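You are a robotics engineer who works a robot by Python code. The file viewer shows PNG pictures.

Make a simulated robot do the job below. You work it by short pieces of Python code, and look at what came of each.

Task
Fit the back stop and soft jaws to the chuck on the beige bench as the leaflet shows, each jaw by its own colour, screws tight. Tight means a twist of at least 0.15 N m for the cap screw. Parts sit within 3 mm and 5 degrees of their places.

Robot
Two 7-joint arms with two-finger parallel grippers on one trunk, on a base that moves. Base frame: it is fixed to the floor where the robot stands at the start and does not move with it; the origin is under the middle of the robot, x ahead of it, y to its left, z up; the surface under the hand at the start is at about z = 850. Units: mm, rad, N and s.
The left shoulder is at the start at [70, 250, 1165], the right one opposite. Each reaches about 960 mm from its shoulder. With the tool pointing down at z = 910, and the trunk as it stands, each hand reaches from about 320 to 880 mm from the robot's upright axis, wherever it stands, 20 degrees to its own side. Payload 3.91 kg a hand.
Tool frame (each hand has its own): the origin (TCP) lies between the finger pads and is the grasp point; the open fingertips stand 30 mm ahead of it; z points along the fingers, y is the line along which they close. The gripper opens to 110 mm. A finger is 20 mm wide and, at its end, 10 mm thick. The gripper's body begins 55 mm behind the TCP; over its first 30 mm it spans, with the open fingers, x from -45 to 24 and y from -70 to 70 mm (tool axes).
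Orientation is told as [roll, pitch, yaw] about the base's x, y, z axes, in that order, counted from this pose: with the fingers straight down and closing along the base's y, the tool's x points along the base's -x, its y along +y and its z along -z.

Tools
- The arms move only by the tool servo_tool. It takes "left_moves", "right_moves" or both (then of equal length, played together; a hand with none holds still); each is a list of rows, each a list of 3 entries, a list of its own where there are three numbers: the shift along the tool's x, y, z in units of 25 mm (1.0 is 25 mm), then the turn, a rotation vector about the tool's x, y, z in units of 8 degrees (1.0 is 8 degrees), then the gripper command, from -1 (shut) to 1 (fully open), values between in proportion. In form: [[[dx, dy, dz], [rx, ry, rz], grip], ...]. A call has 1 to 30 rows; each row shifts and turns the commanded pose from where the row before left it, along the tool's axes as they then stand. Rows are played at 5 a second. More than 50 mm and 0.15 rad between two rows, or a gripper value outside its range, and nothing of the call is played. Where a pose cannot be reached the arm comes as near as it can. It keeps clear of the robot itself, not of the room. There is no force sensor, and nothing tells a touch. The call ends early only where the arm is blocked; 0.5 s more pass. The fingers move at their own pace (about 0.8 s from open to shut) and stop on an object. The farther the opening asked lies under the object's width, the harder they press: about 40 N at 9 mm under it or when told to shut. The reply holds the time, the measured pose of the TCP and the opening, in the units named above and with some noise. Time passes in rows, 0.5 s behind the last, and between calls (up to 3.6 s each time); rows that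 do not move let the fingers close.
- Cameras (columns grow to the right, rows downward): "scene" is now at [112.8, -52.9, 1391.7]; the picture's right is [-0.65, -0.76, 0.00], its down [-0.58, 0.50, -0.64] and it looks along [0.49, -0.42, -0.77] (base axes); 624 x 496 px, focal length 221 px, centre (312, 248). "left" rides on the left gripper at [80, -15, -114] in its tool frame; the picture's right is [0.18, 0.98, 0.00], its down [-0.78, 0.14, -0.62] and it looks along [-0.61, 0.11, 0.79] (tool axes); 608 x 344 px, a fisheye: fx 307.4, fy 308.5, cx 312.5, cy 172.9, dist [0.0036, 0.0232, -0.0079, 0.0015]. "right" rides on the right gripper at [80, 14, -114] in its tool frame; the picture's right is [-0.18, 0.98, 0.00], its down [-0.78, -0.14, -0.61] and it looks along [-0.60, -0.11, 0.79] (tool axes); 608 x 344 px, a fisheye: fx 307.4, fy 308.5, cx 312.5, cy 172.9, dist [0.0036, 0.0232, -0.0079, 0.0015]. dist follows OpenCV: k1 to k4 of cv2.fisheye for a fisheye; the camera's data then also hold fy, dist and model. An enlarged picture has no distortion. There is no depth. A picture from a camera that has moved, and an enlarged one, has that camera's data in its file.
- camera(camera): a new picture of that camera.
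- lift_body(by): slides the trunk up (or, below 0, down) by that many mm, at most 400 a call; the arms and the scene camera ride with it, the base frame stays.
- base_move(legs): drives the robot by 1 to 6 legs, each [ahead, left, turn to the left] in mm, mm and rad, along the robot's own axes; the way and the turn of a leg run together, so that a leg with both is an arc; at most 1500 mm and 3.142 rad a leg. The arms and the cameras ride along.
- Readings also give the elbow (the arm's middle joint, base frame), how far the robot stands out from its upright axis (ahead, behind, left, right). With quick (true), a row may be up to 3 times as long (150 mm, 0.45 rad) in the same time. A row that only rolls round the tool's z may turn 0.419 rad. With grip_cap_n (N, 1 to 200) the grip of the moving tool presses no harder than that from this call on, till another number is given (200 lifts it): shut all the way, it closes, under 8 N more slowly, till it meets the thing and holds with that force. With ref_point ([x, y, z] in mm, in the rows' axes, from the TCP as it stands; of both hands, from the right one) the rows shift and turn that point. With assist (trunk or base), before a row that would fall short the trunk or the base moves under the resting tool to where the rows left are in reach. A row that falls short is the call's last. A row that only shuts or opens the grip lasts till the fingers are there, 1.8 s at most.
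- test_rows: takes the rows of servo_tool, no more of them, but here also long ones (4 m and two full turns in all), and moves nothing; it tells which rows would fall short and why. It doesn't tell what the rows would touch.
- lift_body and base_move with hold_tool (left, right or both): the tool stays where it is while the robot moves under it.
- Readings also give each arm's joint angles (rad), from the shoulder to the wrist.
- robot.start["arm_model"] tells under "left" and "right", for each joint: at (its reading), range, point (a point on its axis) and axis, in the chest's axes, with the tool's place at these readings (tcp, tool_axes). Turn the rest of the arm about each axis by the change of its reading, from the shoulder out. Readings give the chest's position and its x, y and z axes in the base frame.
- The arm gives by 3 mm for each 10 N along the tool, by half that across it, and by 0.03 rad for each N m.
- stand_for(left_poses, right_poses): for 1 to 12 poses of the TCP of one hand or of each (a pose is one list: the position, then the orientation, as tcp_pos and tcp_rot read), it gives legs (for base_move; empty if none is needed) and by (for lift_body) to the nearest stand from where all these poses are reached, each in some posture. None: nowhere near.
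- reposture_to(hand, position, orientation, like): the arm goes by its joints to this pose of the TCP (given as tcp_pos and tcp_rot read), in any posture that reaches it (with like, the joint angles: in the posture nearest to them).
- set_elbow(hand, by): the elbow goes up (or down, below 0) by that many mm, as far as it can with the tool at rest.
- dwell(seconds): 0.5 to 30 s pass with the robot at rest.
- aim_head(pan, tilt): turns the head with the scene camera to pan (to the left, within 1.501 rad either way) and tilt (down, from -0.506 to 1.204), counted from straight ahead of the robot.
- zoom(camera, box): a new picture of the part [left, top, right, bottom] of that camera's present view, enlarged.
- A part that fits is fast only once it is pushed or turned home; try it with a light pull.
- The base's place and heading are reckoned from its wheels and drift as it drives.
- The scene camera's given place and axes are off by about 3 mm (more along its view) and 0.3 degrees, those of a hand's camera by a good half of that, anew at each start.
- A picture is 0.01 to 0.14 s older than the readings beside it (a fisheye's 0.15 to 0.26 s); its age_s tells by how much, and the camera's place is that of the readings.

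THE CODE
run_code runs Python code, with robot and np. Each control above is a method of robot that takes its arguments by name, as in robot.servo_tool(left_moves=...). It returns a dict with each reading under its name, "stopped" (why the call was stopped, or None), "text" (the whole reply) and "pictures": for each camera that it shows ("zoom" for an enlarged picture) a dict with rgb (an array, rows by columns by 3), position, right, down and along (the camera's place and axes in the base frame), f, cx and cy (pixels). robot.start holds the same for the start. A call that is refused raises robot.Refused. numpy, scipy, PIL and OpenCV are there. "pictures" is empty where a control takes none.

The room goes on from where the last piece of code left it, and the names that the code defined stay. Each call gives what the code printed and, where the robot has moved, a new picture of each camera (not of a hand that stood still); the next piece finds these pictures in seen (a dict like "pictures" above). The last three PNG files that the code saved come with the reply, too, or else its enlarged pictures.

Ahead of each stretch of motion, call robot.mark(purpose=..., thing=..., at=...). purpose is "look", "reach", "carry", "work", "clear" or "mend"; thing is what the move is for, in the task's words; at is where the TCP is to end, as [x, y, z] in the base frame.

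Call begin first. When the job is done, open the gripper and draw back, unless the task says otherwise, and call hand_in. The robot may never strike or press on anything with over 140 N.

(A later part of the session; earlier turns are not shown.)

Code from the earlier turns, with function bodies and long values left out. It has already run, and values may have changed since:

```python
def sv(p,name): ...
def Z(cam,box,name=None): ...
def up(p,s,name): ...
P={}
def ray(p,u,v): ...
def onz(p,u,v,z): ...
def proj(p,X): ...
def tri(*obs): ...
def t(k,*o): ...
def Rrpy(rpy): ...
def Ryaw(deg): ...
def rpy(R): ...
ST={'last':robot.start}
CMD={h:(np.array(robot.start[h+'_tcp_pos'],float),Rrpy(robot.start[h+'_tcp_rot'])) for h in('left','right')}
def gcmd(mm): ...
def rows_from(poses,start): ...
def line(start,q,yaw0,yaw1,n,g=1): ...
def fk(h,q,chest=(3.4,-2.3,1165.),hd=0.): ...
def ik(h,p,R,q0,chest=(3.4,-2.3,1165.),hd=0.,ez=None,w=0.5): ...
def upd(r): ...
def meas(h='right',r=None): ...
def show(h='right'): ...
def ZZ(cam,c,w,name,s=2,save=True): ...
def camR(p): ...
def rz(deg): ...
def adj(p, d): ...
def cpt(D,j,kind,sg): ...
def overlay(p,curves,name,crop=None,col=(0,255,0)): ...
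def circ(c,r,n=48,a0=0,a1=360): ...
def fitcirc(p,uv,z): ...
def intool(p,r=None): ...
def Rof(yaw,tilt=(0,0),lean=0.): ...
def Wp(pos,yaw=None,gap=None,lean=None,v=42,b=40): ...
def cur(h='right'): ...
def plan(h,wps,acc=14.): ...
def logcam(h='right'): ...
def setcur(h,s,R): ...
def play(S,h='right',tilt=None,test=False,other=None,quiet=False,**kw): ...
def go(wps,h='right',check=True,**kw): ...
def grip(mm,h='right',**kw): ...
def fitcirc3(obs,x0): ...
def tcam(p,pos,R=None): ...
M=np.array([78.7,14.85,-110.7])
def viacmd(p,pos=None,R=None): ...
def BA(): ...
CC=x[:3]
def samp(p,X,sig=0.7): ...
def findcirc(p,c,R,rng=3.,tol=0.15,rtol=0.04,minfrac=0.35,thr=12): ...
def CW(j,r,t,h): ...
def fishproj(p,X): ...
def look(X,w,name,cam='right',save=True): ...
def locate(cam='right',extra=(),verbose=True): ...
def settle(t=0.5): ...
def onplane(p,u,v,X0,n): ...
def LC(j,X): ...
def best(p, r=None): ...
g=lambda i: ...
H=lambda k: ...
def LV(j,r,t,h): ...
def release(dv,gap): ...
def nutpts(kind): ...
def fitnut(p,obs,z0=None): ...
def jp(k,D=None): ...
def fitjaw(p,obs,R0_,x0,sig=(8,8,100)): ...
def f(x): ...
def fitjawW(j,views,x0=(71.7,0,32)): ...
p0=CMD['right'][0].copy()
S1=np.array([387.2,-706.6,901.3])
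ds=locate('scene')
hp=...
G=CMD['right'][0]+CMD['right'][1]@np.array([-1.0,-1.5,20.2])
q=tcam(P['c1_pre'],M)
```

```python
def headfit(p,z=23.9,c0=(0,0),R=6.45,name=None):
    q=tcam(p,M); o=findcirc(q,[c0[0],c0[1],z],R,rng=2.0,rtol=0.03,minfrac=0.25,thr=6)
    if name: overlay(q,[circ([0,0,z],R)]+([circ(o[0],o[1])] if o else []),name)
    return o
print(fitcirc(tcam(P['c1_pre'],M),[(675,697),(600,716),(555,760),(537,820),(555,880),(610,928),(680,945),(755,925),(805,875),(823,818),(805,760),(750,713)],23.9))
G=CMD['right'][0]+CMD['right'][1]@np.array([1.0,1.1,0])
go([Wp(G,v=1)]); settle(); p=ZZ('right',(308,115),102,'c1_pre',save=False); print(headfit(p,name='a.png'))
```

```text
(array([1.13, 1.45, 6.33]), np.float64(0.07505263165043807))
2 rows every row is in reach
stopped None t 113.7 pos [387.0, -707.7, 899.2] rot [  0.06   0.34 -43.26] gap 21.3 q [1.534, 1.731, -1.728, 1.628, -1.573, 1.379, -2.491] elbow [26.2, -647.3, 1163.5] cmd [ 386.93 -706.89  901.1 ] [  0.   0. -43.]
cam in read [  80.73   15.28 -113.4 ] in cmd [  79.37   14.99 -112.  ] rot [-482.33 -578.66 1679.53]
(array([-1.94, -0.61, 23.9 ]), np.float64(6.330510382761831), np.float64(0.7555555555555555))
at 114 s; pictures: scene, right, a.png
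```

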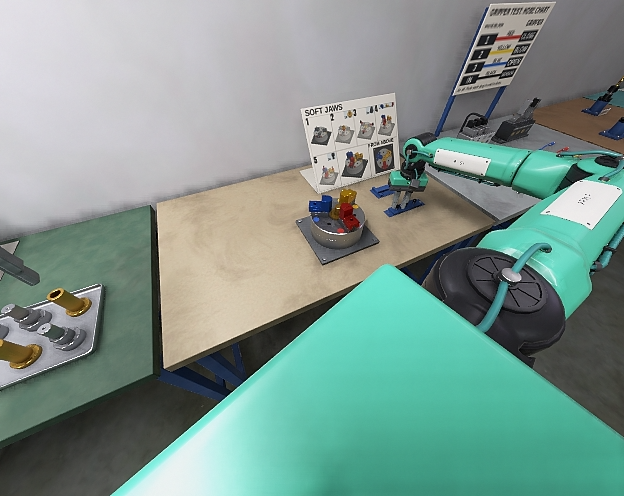

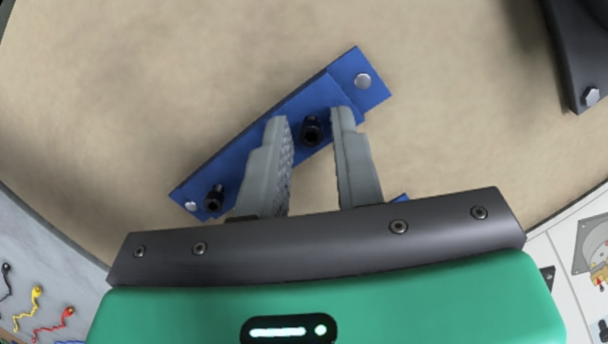

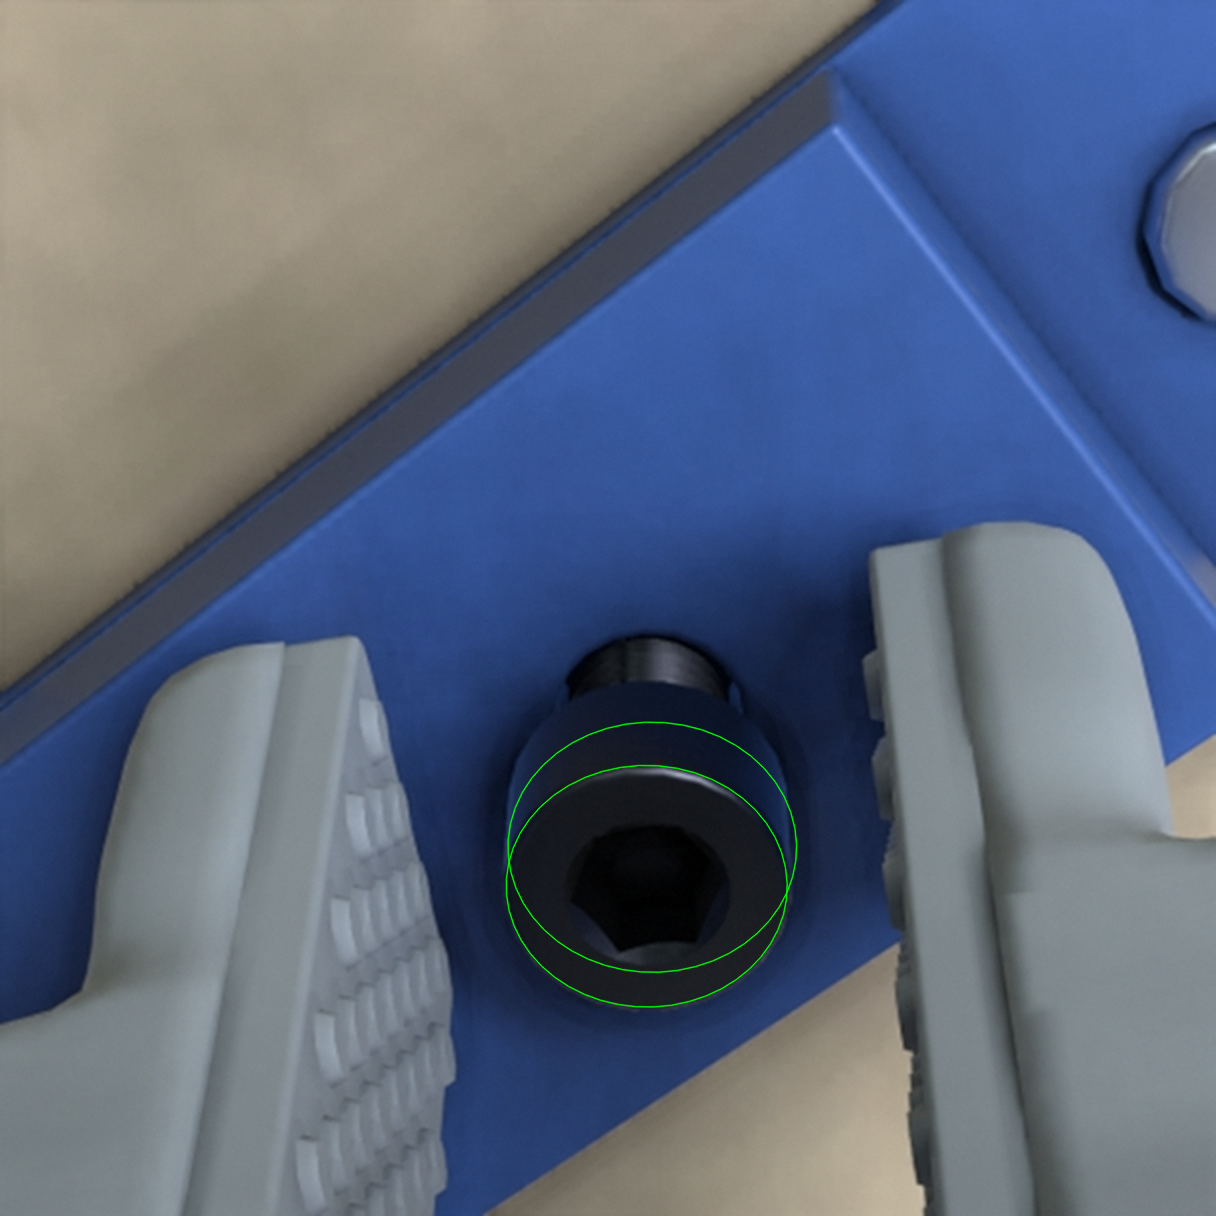

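```python
grip(0); assert 11<ST['last']['right_finger_gap']<14
j=2; p0=CMD['right'][0].copy(); A=CW(j,71.9,0,37.3+6+16+8+22.5)
robot.mark(purpose='carry',thing='cap screw',at=CW(j,71.9,0,73).round(1).tolist())
w=[Wp(p0+[0,0,22],v=8,b=4),Wp(p0+[0,0,70],v=30,b=30),Wp((430,-590,1062),-20,b=50),Wp(CW(j,71.9,0,125),18,b=22),Wp(A,v=12)]
print(np.array([np.r_[LC(2,s[:3]),s[3]] for s in plan('right',w)])); go(w,test=True)
```

```text
stopped None t 114.8 pos [386.9, -706.0, 901.0] rot [  0.11  -0.06 -43.32] gap 12.1 q [1.534, 1.735, -1.728, 1.632, -1.578, 1.374, -2.489] elbow [23.3, -648.3, 1166.3] cmd [ 386.93 -706.89  901.1 ] [  0.   0. -43.]
cam in read [  80.29   13.34 -112.65] in cmd [  80.96   14.19 -112.5 ] rot [-484.18 -578.79 1677.26]
[[-224.76 -129.52  -24.6   -43.  ]
 [-224.76 -129.52  -16.77  -43.  ]
 [-224.76 -129.52   -6.28  -43.  ]
 [-224.71 -129.5    16.71  -42.99]
 [-212.48 -123.82   47.37  -40.5 ]
 [-182.78 -110.03   71.91  -34.45]
 [-152.65  -96.04   96.15  -28.32]
 [-120.5   -81.39  116.98  -21.76]
 [ -84.11  -65.53  127.17  -14.27]
 [ -46.28  -49.59  127.6    -6.45]
 [  -8.42  -33.7   126.77    1.38]
 [  29.44  -17.82  125.93    9.21]
 [  60.76   -4.68  124.73   15.69]
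 [  71.81   -0.04  109.94   17.98]
 [  71.9     0.     97.98   18.  ]
 [  71.9     0.     89.8    18.  ]]
16 rows every row is in reach
at 115 s; pictures: scene, right
```

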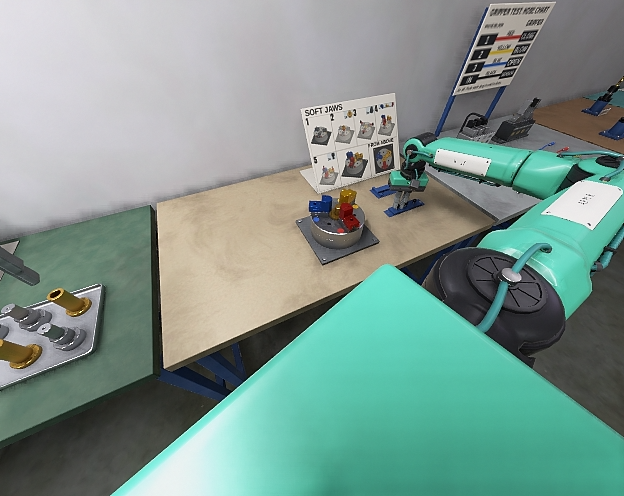

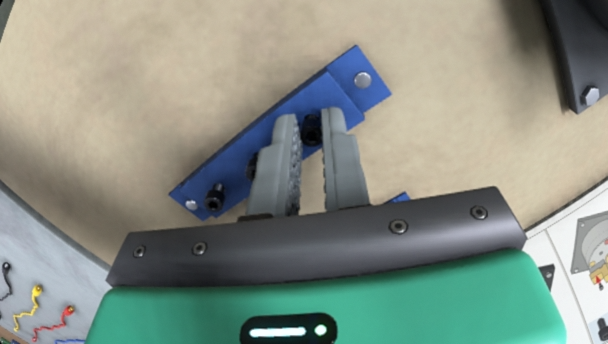

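```python
go(w); settle()
pos,R,d=locate(); ha=adj(ZZ('right',(308,105),102,'c1_a'),d); ds=locate('scene'); sa=adj(look(CW(j,70,0,52),40,'c1_s','scene'),ds)
```

```text
16 rows every row is in reach
stopped None t 118.4 pos [508.7, -404.5, 1025.1] rot [ 0.11 -0.06 17.82] gap 12.1 q [1.625, 1.265, -1.497, 1.958, -1.508, 1.679, -2.756] elbow [208.0, -627.2, 1173.5] cmd [ 505.81 -405.81 1022.76] [ 0.  0. 18.]
cam in read [  81.89   14.4  -111.65] in cmd [  78.8    14.78 -113.94] rot [-482.38 -576.66 1678.31]
dots [(1, np.float64(1.0)), (5, np.float64(0.56)), (6, np.float64(0.67)), (7, np.float64(1.0))] res 0.5 d [ 1.15  0.92 -0.78  0.34 -0.55  0.03]
true tcp [ 506.81 -404.8  1025.65] minus cmd [1.   1.01 2.89] minus read [-1.89 -0.3   0.15] rot err mrad [ 3.94  0.09 -3.13]
dots [(0, np.float64(0.58)), (2, np.float64(0.93)), (4, np.float64(0.94)), (6, np.float64(0.87)), (7, np.float64(0.88))] res 0.6 d [-2.24  1.2   4.32  0.04  3.16 -3.43]
at 119 s; pictures: scene, right, c1_a.png, c1_s.png
```

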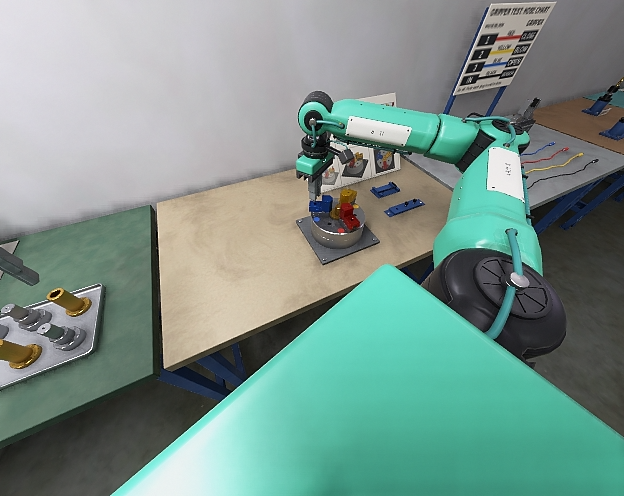

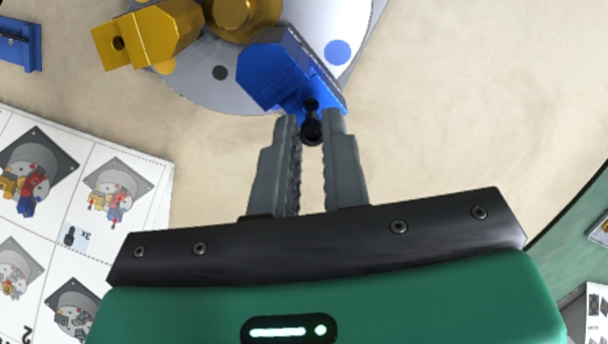

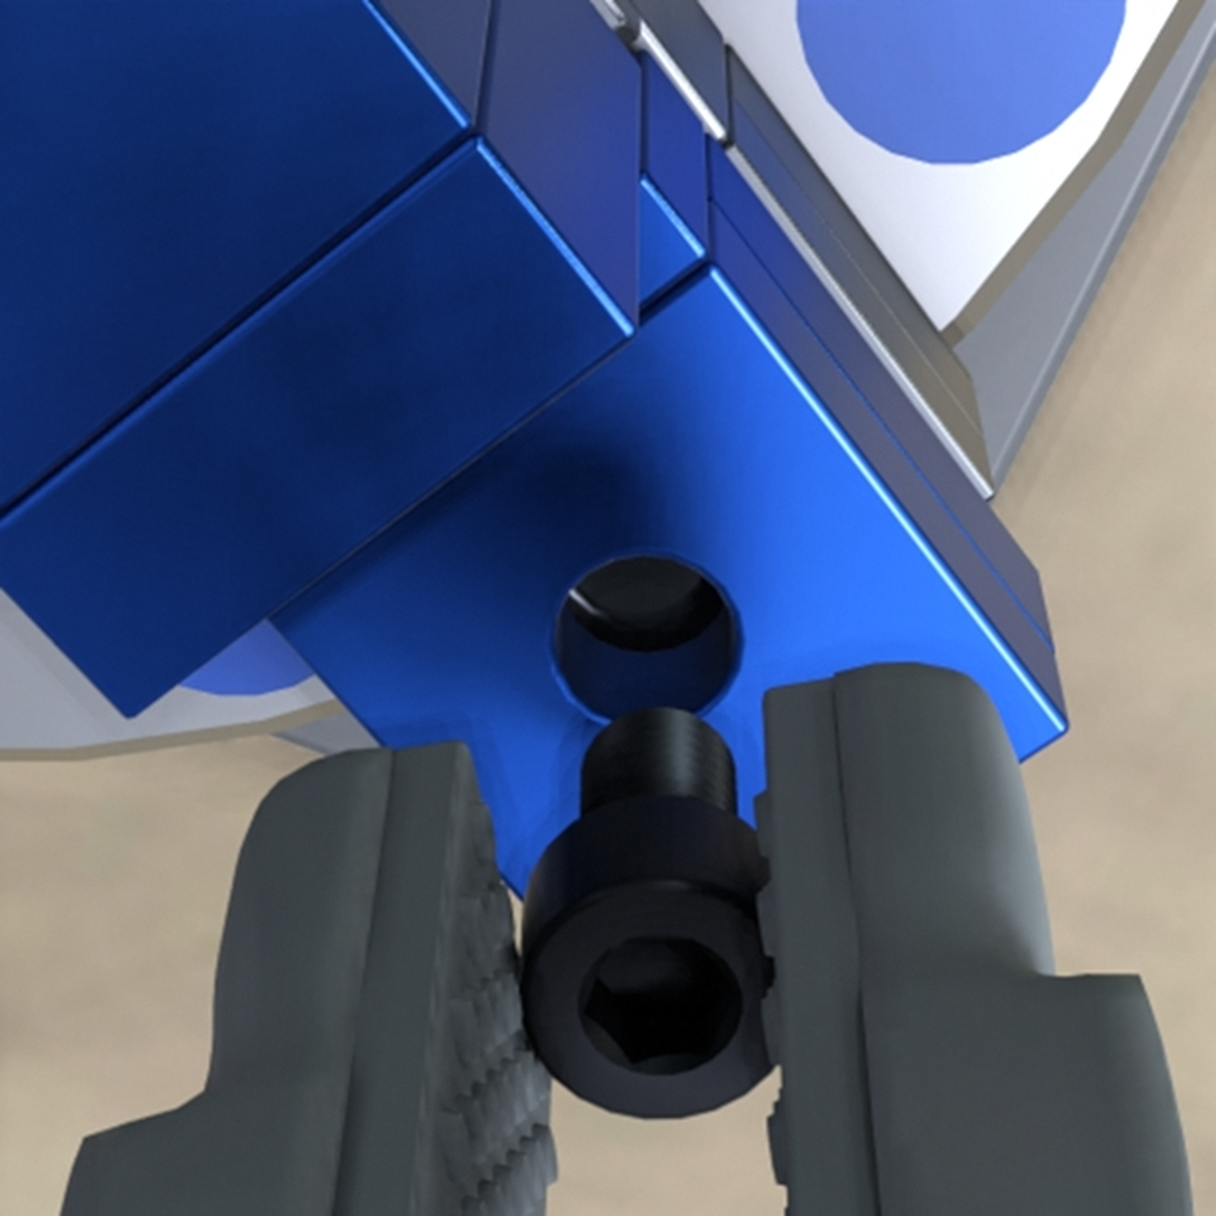

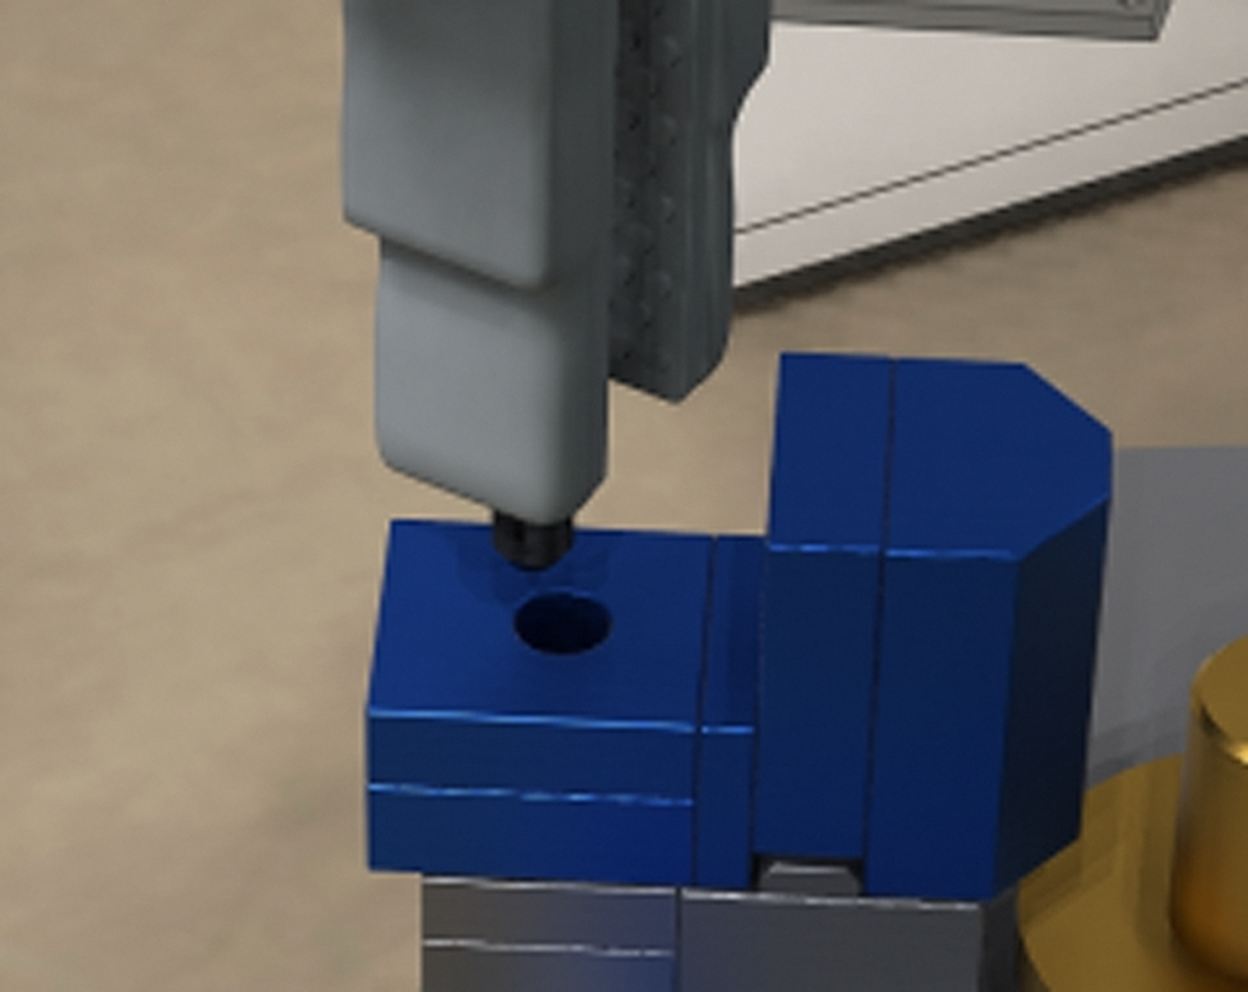

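```python
X,e=tri((ha,647,638),(sa,562,622)); print('hole',LC(2,X),e, LC(2,onz(ha,647,638,CC[2]+37.5)),LC(2,onz(sa,562,622,CC[2]+37.5)))
tipa=[(660,707),(625,715),(595,740),(582,775),(700,718),(725,742),(735,775)]
hd=[(660,881),(590,897),(540,945),(524,1000),(540,1060),(590,1103),(655,1118),(720,1103),(765,1068),(720,892)]
for z in(44,46,48):
    c,_=fitcirc(ha,tipa,CC[2]+z); c2,_=fitcirc(ha,hd,CC[2]+z+22.6); c3,_=fitcirc(sa,[(494,535),(572,535),(503,553),(565,553),(533,565)],CC[2]+z)
    print(z,'tip',LC(2,[c[0],c[1],0])[:2],c[2].round(2),'head',LC(2,[c2[0],c2[1],0])[:2],c2[2].round(2),'scene',LC(2,[c3[0],c3[1],0])[:2],c3[2].round(2))
print('tcp',LC(2,pos))
```

```text
hole [72.21  0.7  37.76] [0.03, 0.03] [72.28  0.64 37.5 ] [72.25  0.35 37.5 ]
44 tip [76.36 -1.72] 3.94 head [76.1  -1.62] 6.33 scene [75.4  -3.81] 3.77
46 tip [75.52 -1.08] 3.89 head [75.12 -0.88] 6.24 scene [75.24 -1.26] 3.76
48 tip [74.69 -0.45] 3.84 head [74.15 -0.15] 6.15 scene [75.09  1.29] 3.74
tcp [73.32  0.01 92.69]
at 119 s; pictures: none, as the robot has not moved
```

```python
q=ha; tip_t=R.T@(CW(2,75.4,-1.1,46.1)-pos); head_t=R.T@(CW(2,75.1,-.85,68.7)-pos); print(tip_t,head_t)
HOLE={2:np.array([72.2,0.55])}
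def tipnow(j): pos,R,d=locate(verbose=False); t_=LC(j,pos+R@tip_t); print('tcp',LC(j,pos),'tip',t_,'hole',HOLE[j]); return pos,R,d,t_
p0=CMD['right'][0].copy()
go([Wp(p0+LV(j,-3.2,1.65,-5.6),v=3)]); settle()
pos,R,d,t_=tipnow(2); ha=adj(ZZ('right',(308,105),102,'c1_b'),d); look(CW(j,70,0,52),40,'c1_s','scene')
```

```text
[-2.3  -0.22 46.59] [-1.95 -0.05 23.99]
3 rows every row is in reach
stopped None t 119.9 pos [503.3, -407.2, 1017.5] rot [ 0.11 -0.11 17.82] gap 12.1 q [1.674, 1.281, -1.562, 1.972, -1.503, 1.655, -2.756] elbow [203.8, -626.4, 1175.4] cmd [ 502.37 -406.89 1017.16] [ 0.  0. 18.]
cam in read [  80.49   15.45 -112.23] in cmd [  79.88   14.91 -112.44] rot [-481.47 -578.64 1678.72]
tcp [68.88  2.2  85.87] tip [70.92  0.99 39.29] hole [72.2   0.55]
at 120 s; pictures: scene, right, c1_b.png, c1_s.png
```

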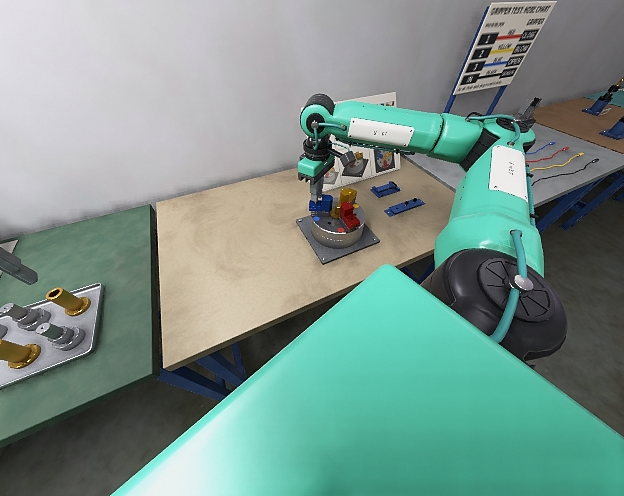

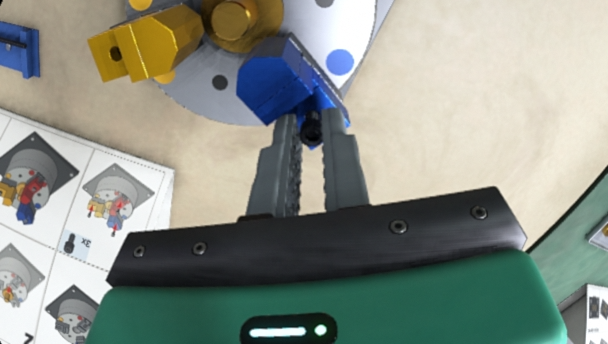

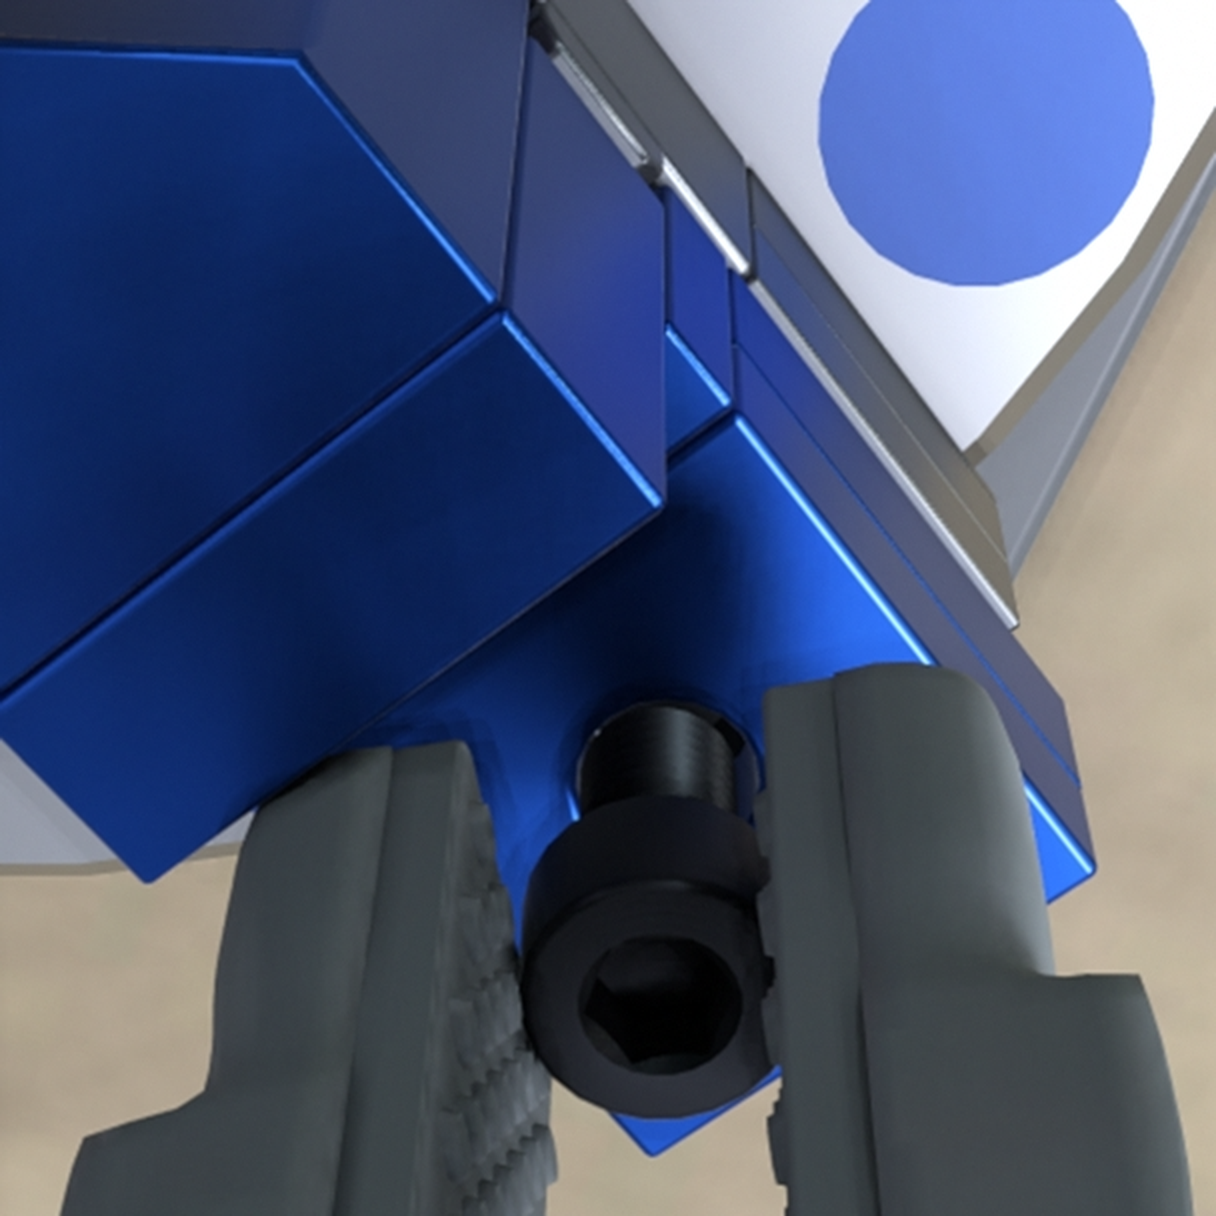

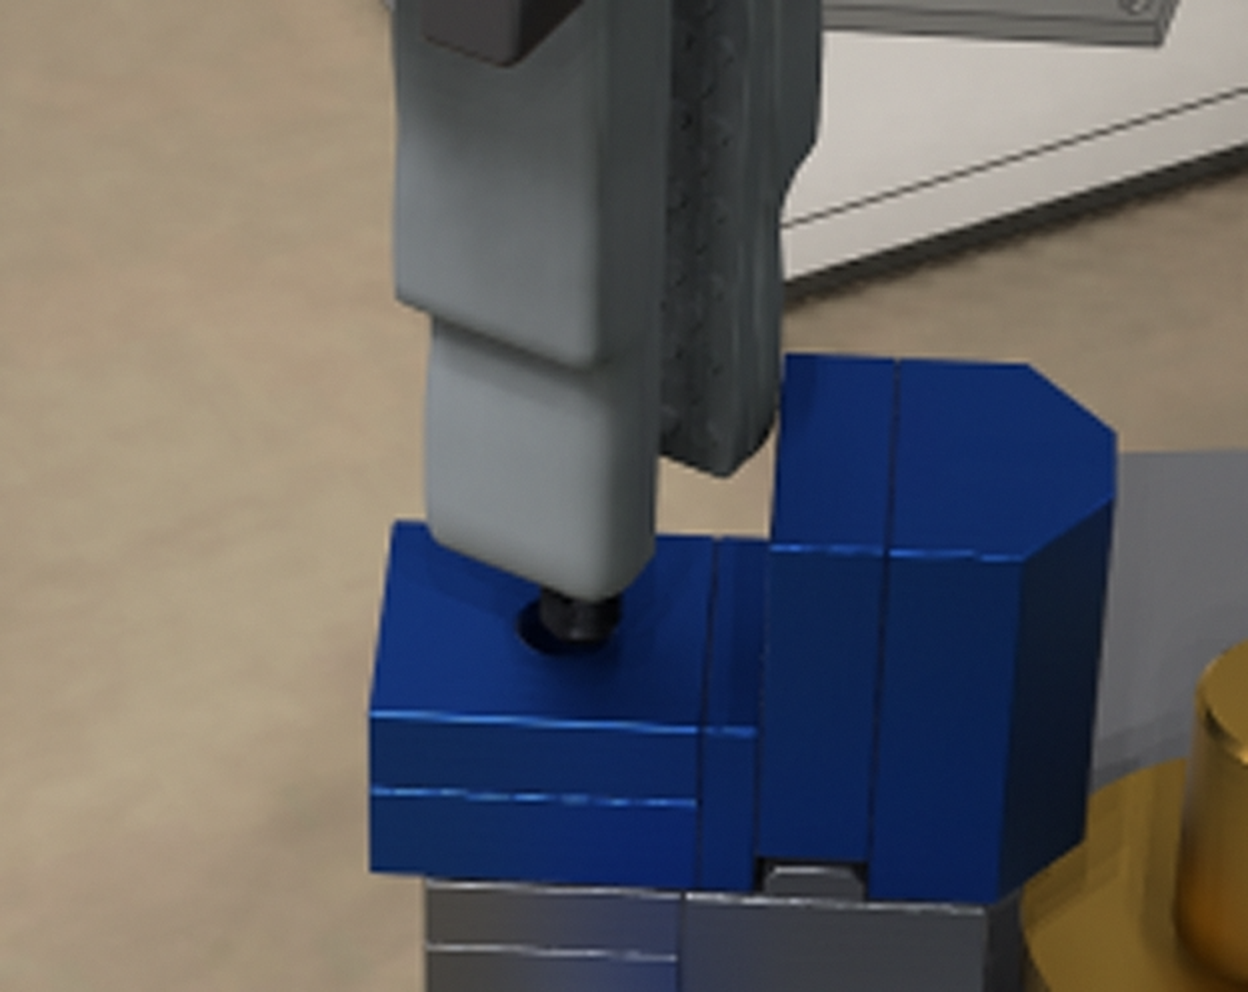

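```python
p0=CMD['right'][0].copy()
go([Wp(p0+LV(j,1.25,-.4,0),v=1.5,b=0.3),Wp(p0+LV(j,1.25,-.4,-3.5),v=1.5)]); settle()
pos,R,d,t_=tipnow(2); ha=adj(ZZ('right',(308,105),102,'c1_b'),d); look(CW(j,70,0,52),40,'c1_s','scene')
```

```text
4 rows every row is in reach
stopped None t 121.6 pos [504.1, -407.5, 1013.5] rot [ 0.11 -0.06 17.82] gap 12.1 q [1.665, 1.279, -1.564, 1.97, -1.508, 1.646, -2.758] elbow [202.6, -624.8, 1173.9] cmd [ 503.54 -406.3  1013.66] [ 0.  0. 18.]
cam in read [  79.55   15.12 -113.35] in cmd [  79.46   13.83 -113.14] rot [-482.68 -576.   1678.93]
tcp [69.46  1.21 81.86] tip [71.52  0.12 35.27] hole [72.2   0.55]
at 122 s; pictures: scene, right, c1_b.png, c1_s.png
```

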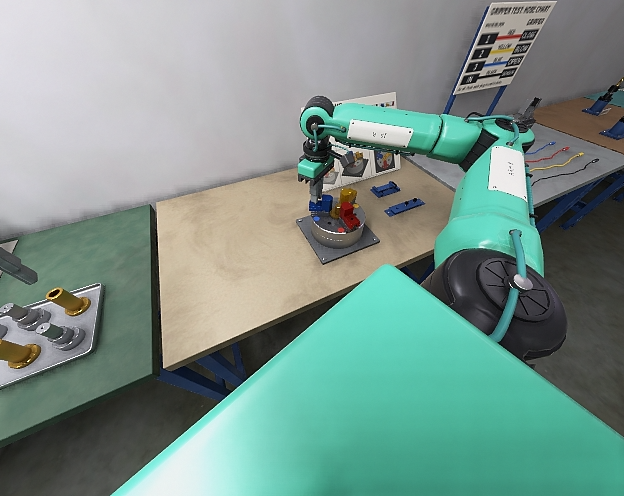

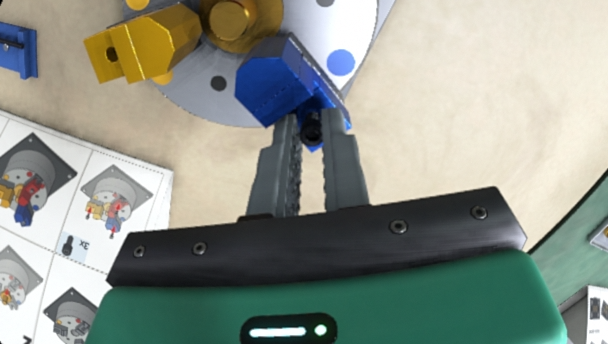

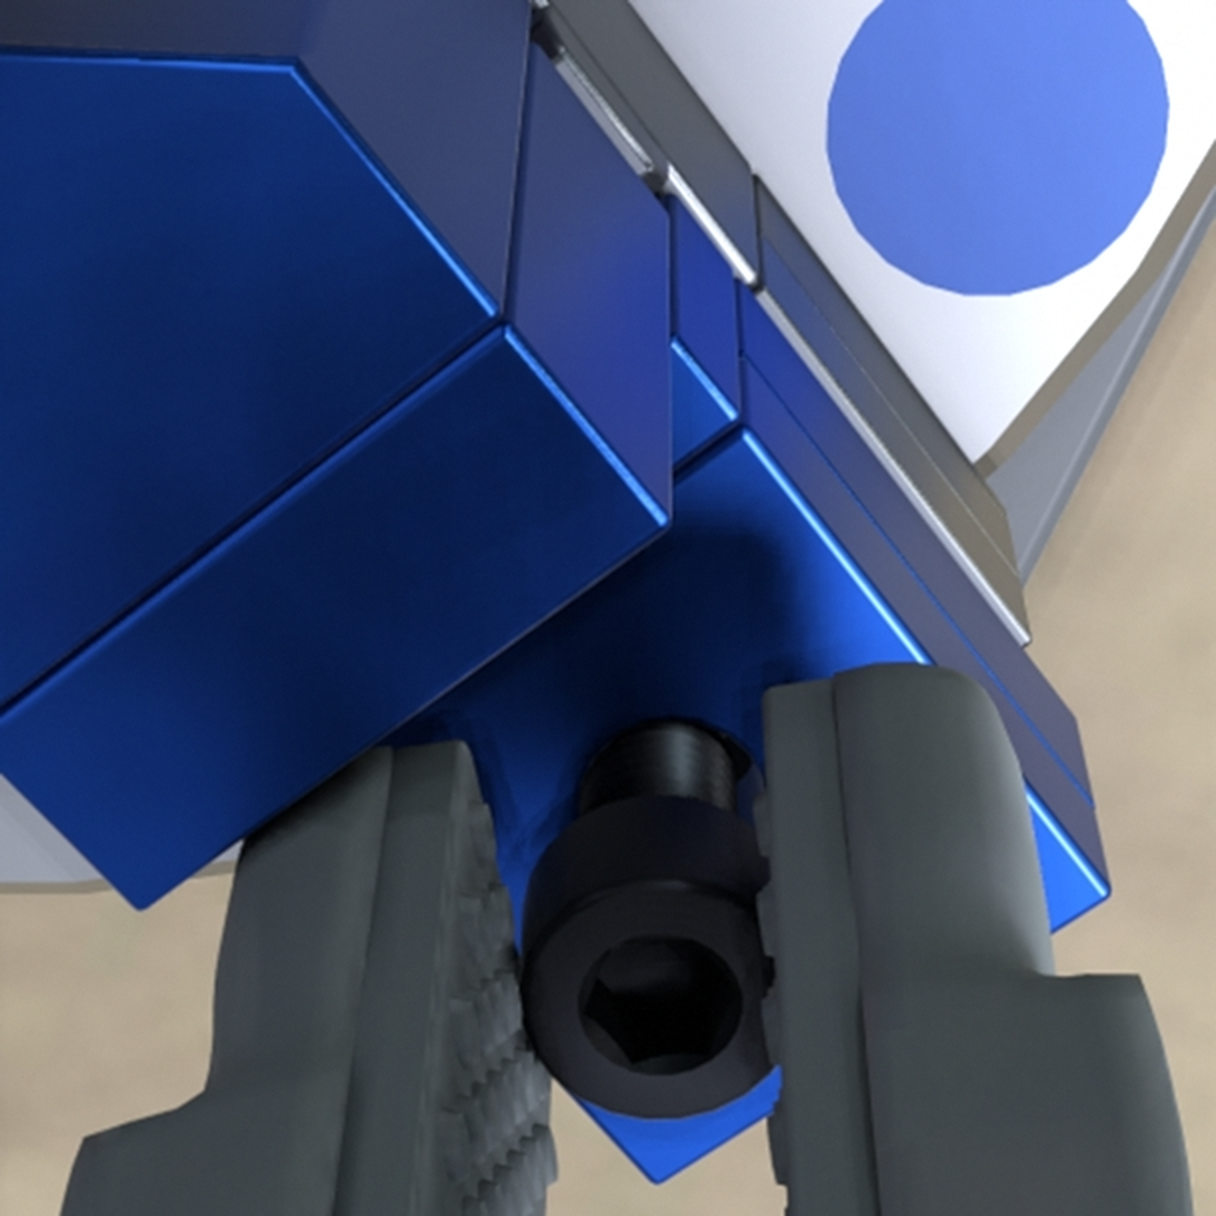

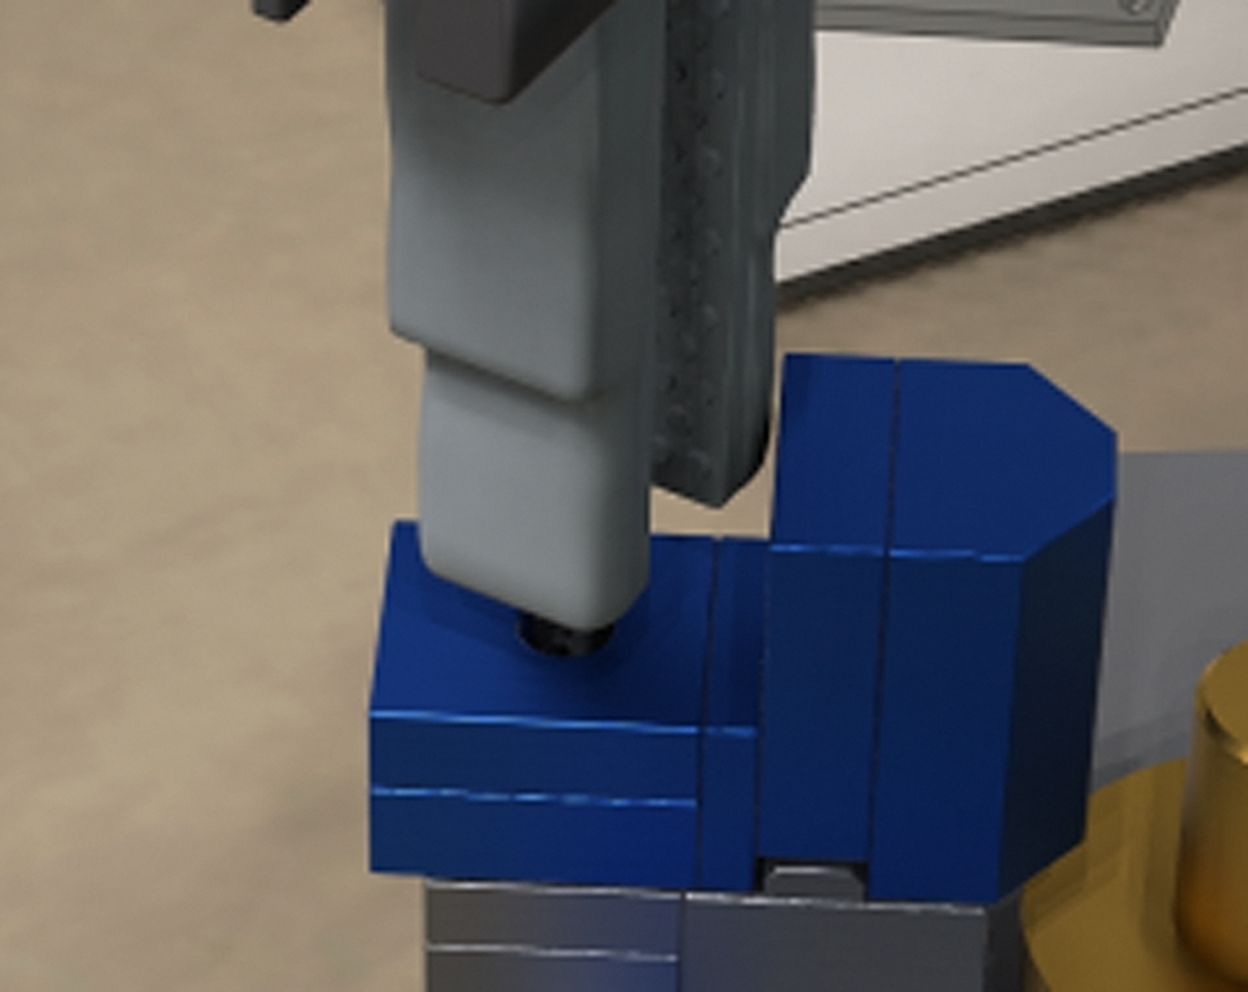

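```python
p0=CMD['right'][0].copy()
go([Wp(p0+LV(j,.35,.1,-10.3),v=3)]); settle()
pos,R,d,t_=tipnow(2); print('true-cmd',pos-CMD['right'][0]); ha=adj(ZZ('right',(308,105),102,'c1_b'),d); look(CW(j,70,0,52),40,'c1_s','scene')
```

```text
4 rows every row is in reach
stopped None t 123.1 pos [504.0, -406.6, 1005.3] rot [ 0.11 -0.11 17.82] gap 12.1 q [1.651, 1.279, -1.569, 1.972, -1.52, 1.63, -2.758] elbow [203.3, -626.8, 1172.2] cmd [ 503.72 -405.98 1003.36] [ 0.  0. 18.]
cam in read [  79.85   15.46 -113.73] in cmd [  79.96   14.81 -115.54] rot [-481.41 -578.57 1678.93]
tcp [70.28  1.49 74.24] tip [72.38  0.3  27.65] hole [72.2   0.55]
true-cmd [-0.11  0.09  3.84]
at 124 s; pictures: scene, right, c1_b.png, c1_s.png
```

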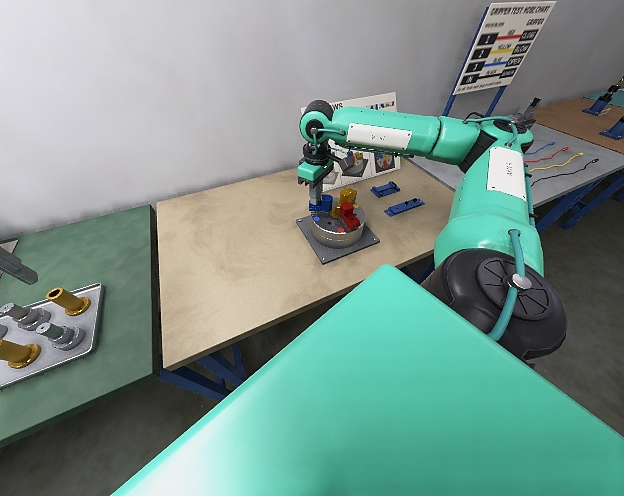

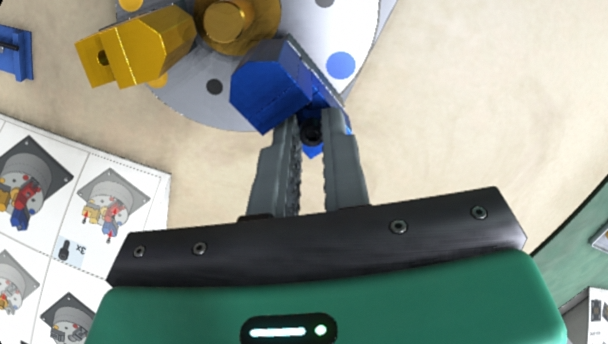

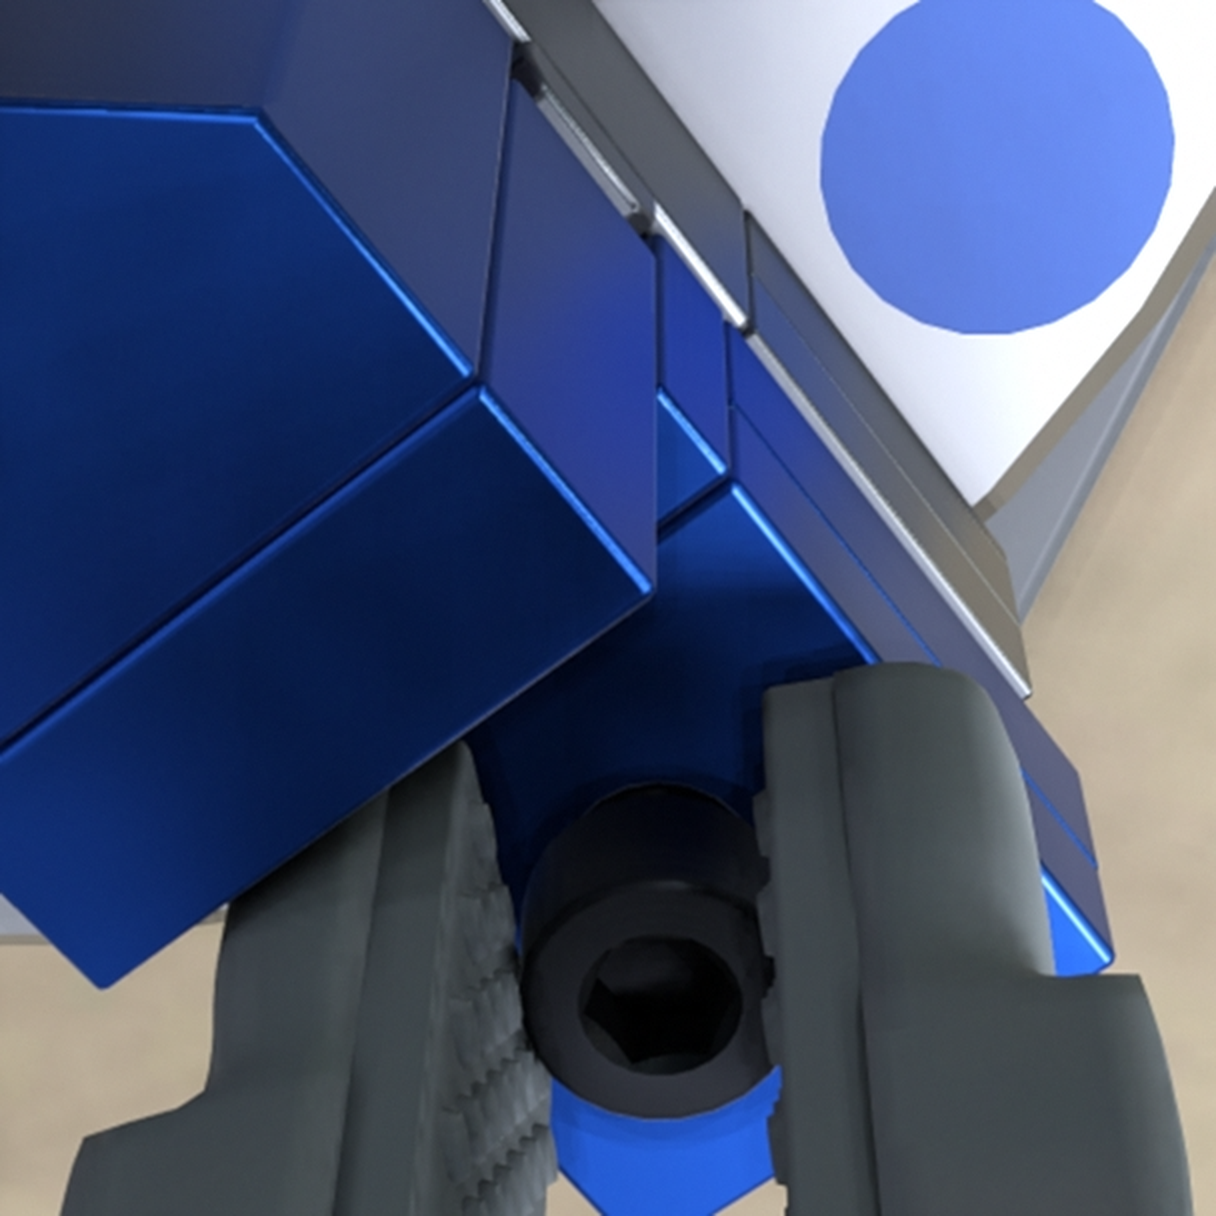

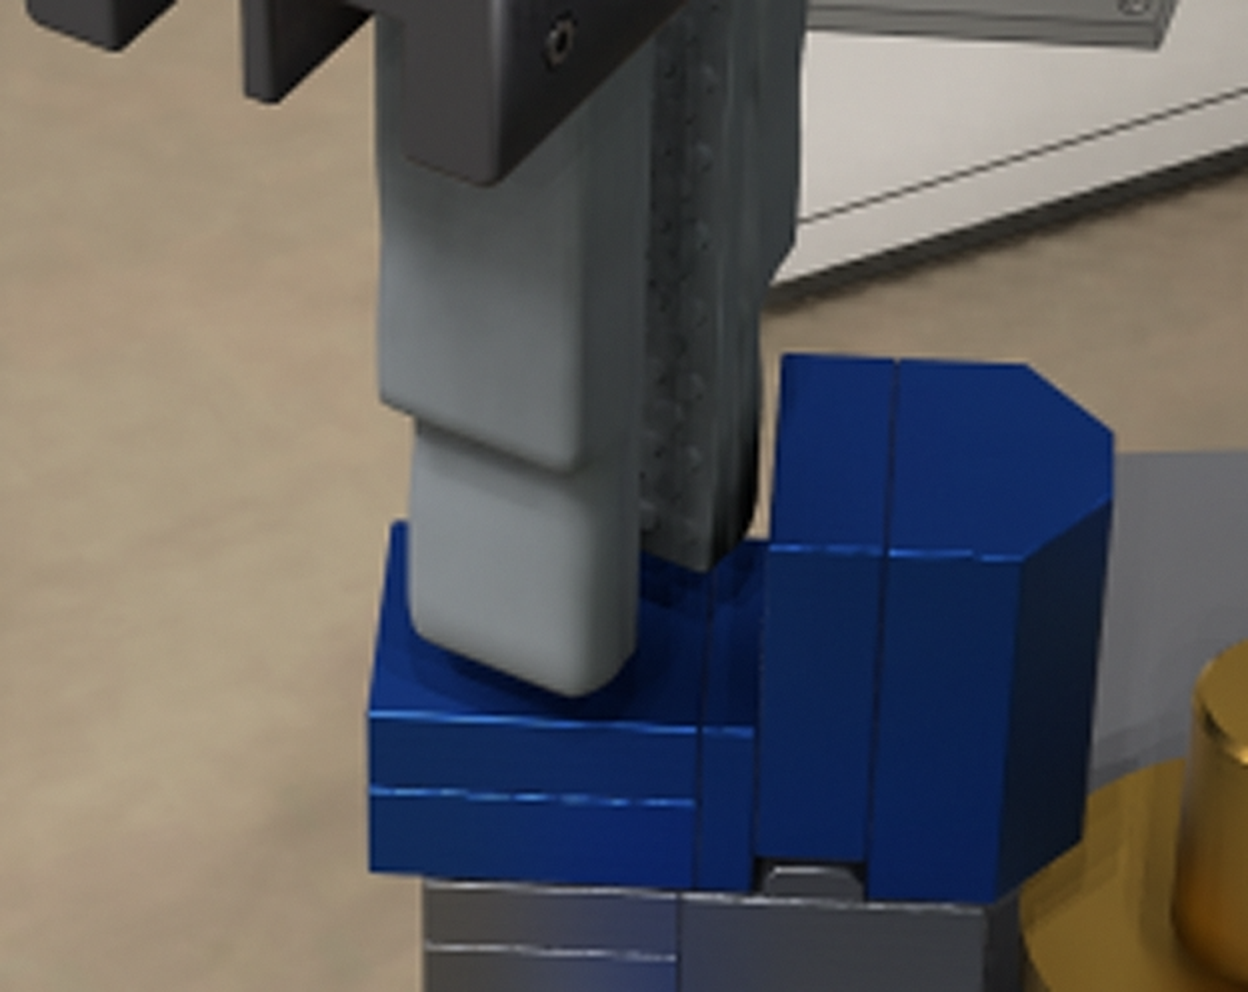

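```python
show()
p=ZZ('right',(308,105),130,'a1')
p2=look(CW(2,72,0,48),40,'a2',cam='scene')
f_=robot.camera(camera='right')['pictures']['right']
from PIL import Image
Image.fromarray(f_['rgb']).resize((1216,688)).save('a3.png')
```

```text
stopped None t 123.6 pos [504.0, -406.6, 1005.3] rot [ 0.11 -0.11 17.82] gap 12.1 q [1.651, 1.279, -1.569, 1.972, -1.52, 1.63, -2.758] elbow [203.3, -626.8, 1172.2] cmd [ 503.72 -405.98 1003.36] [ 0.  0. 18.]
at 124 s; pictures: a1.png, a2.png, a3.png
```

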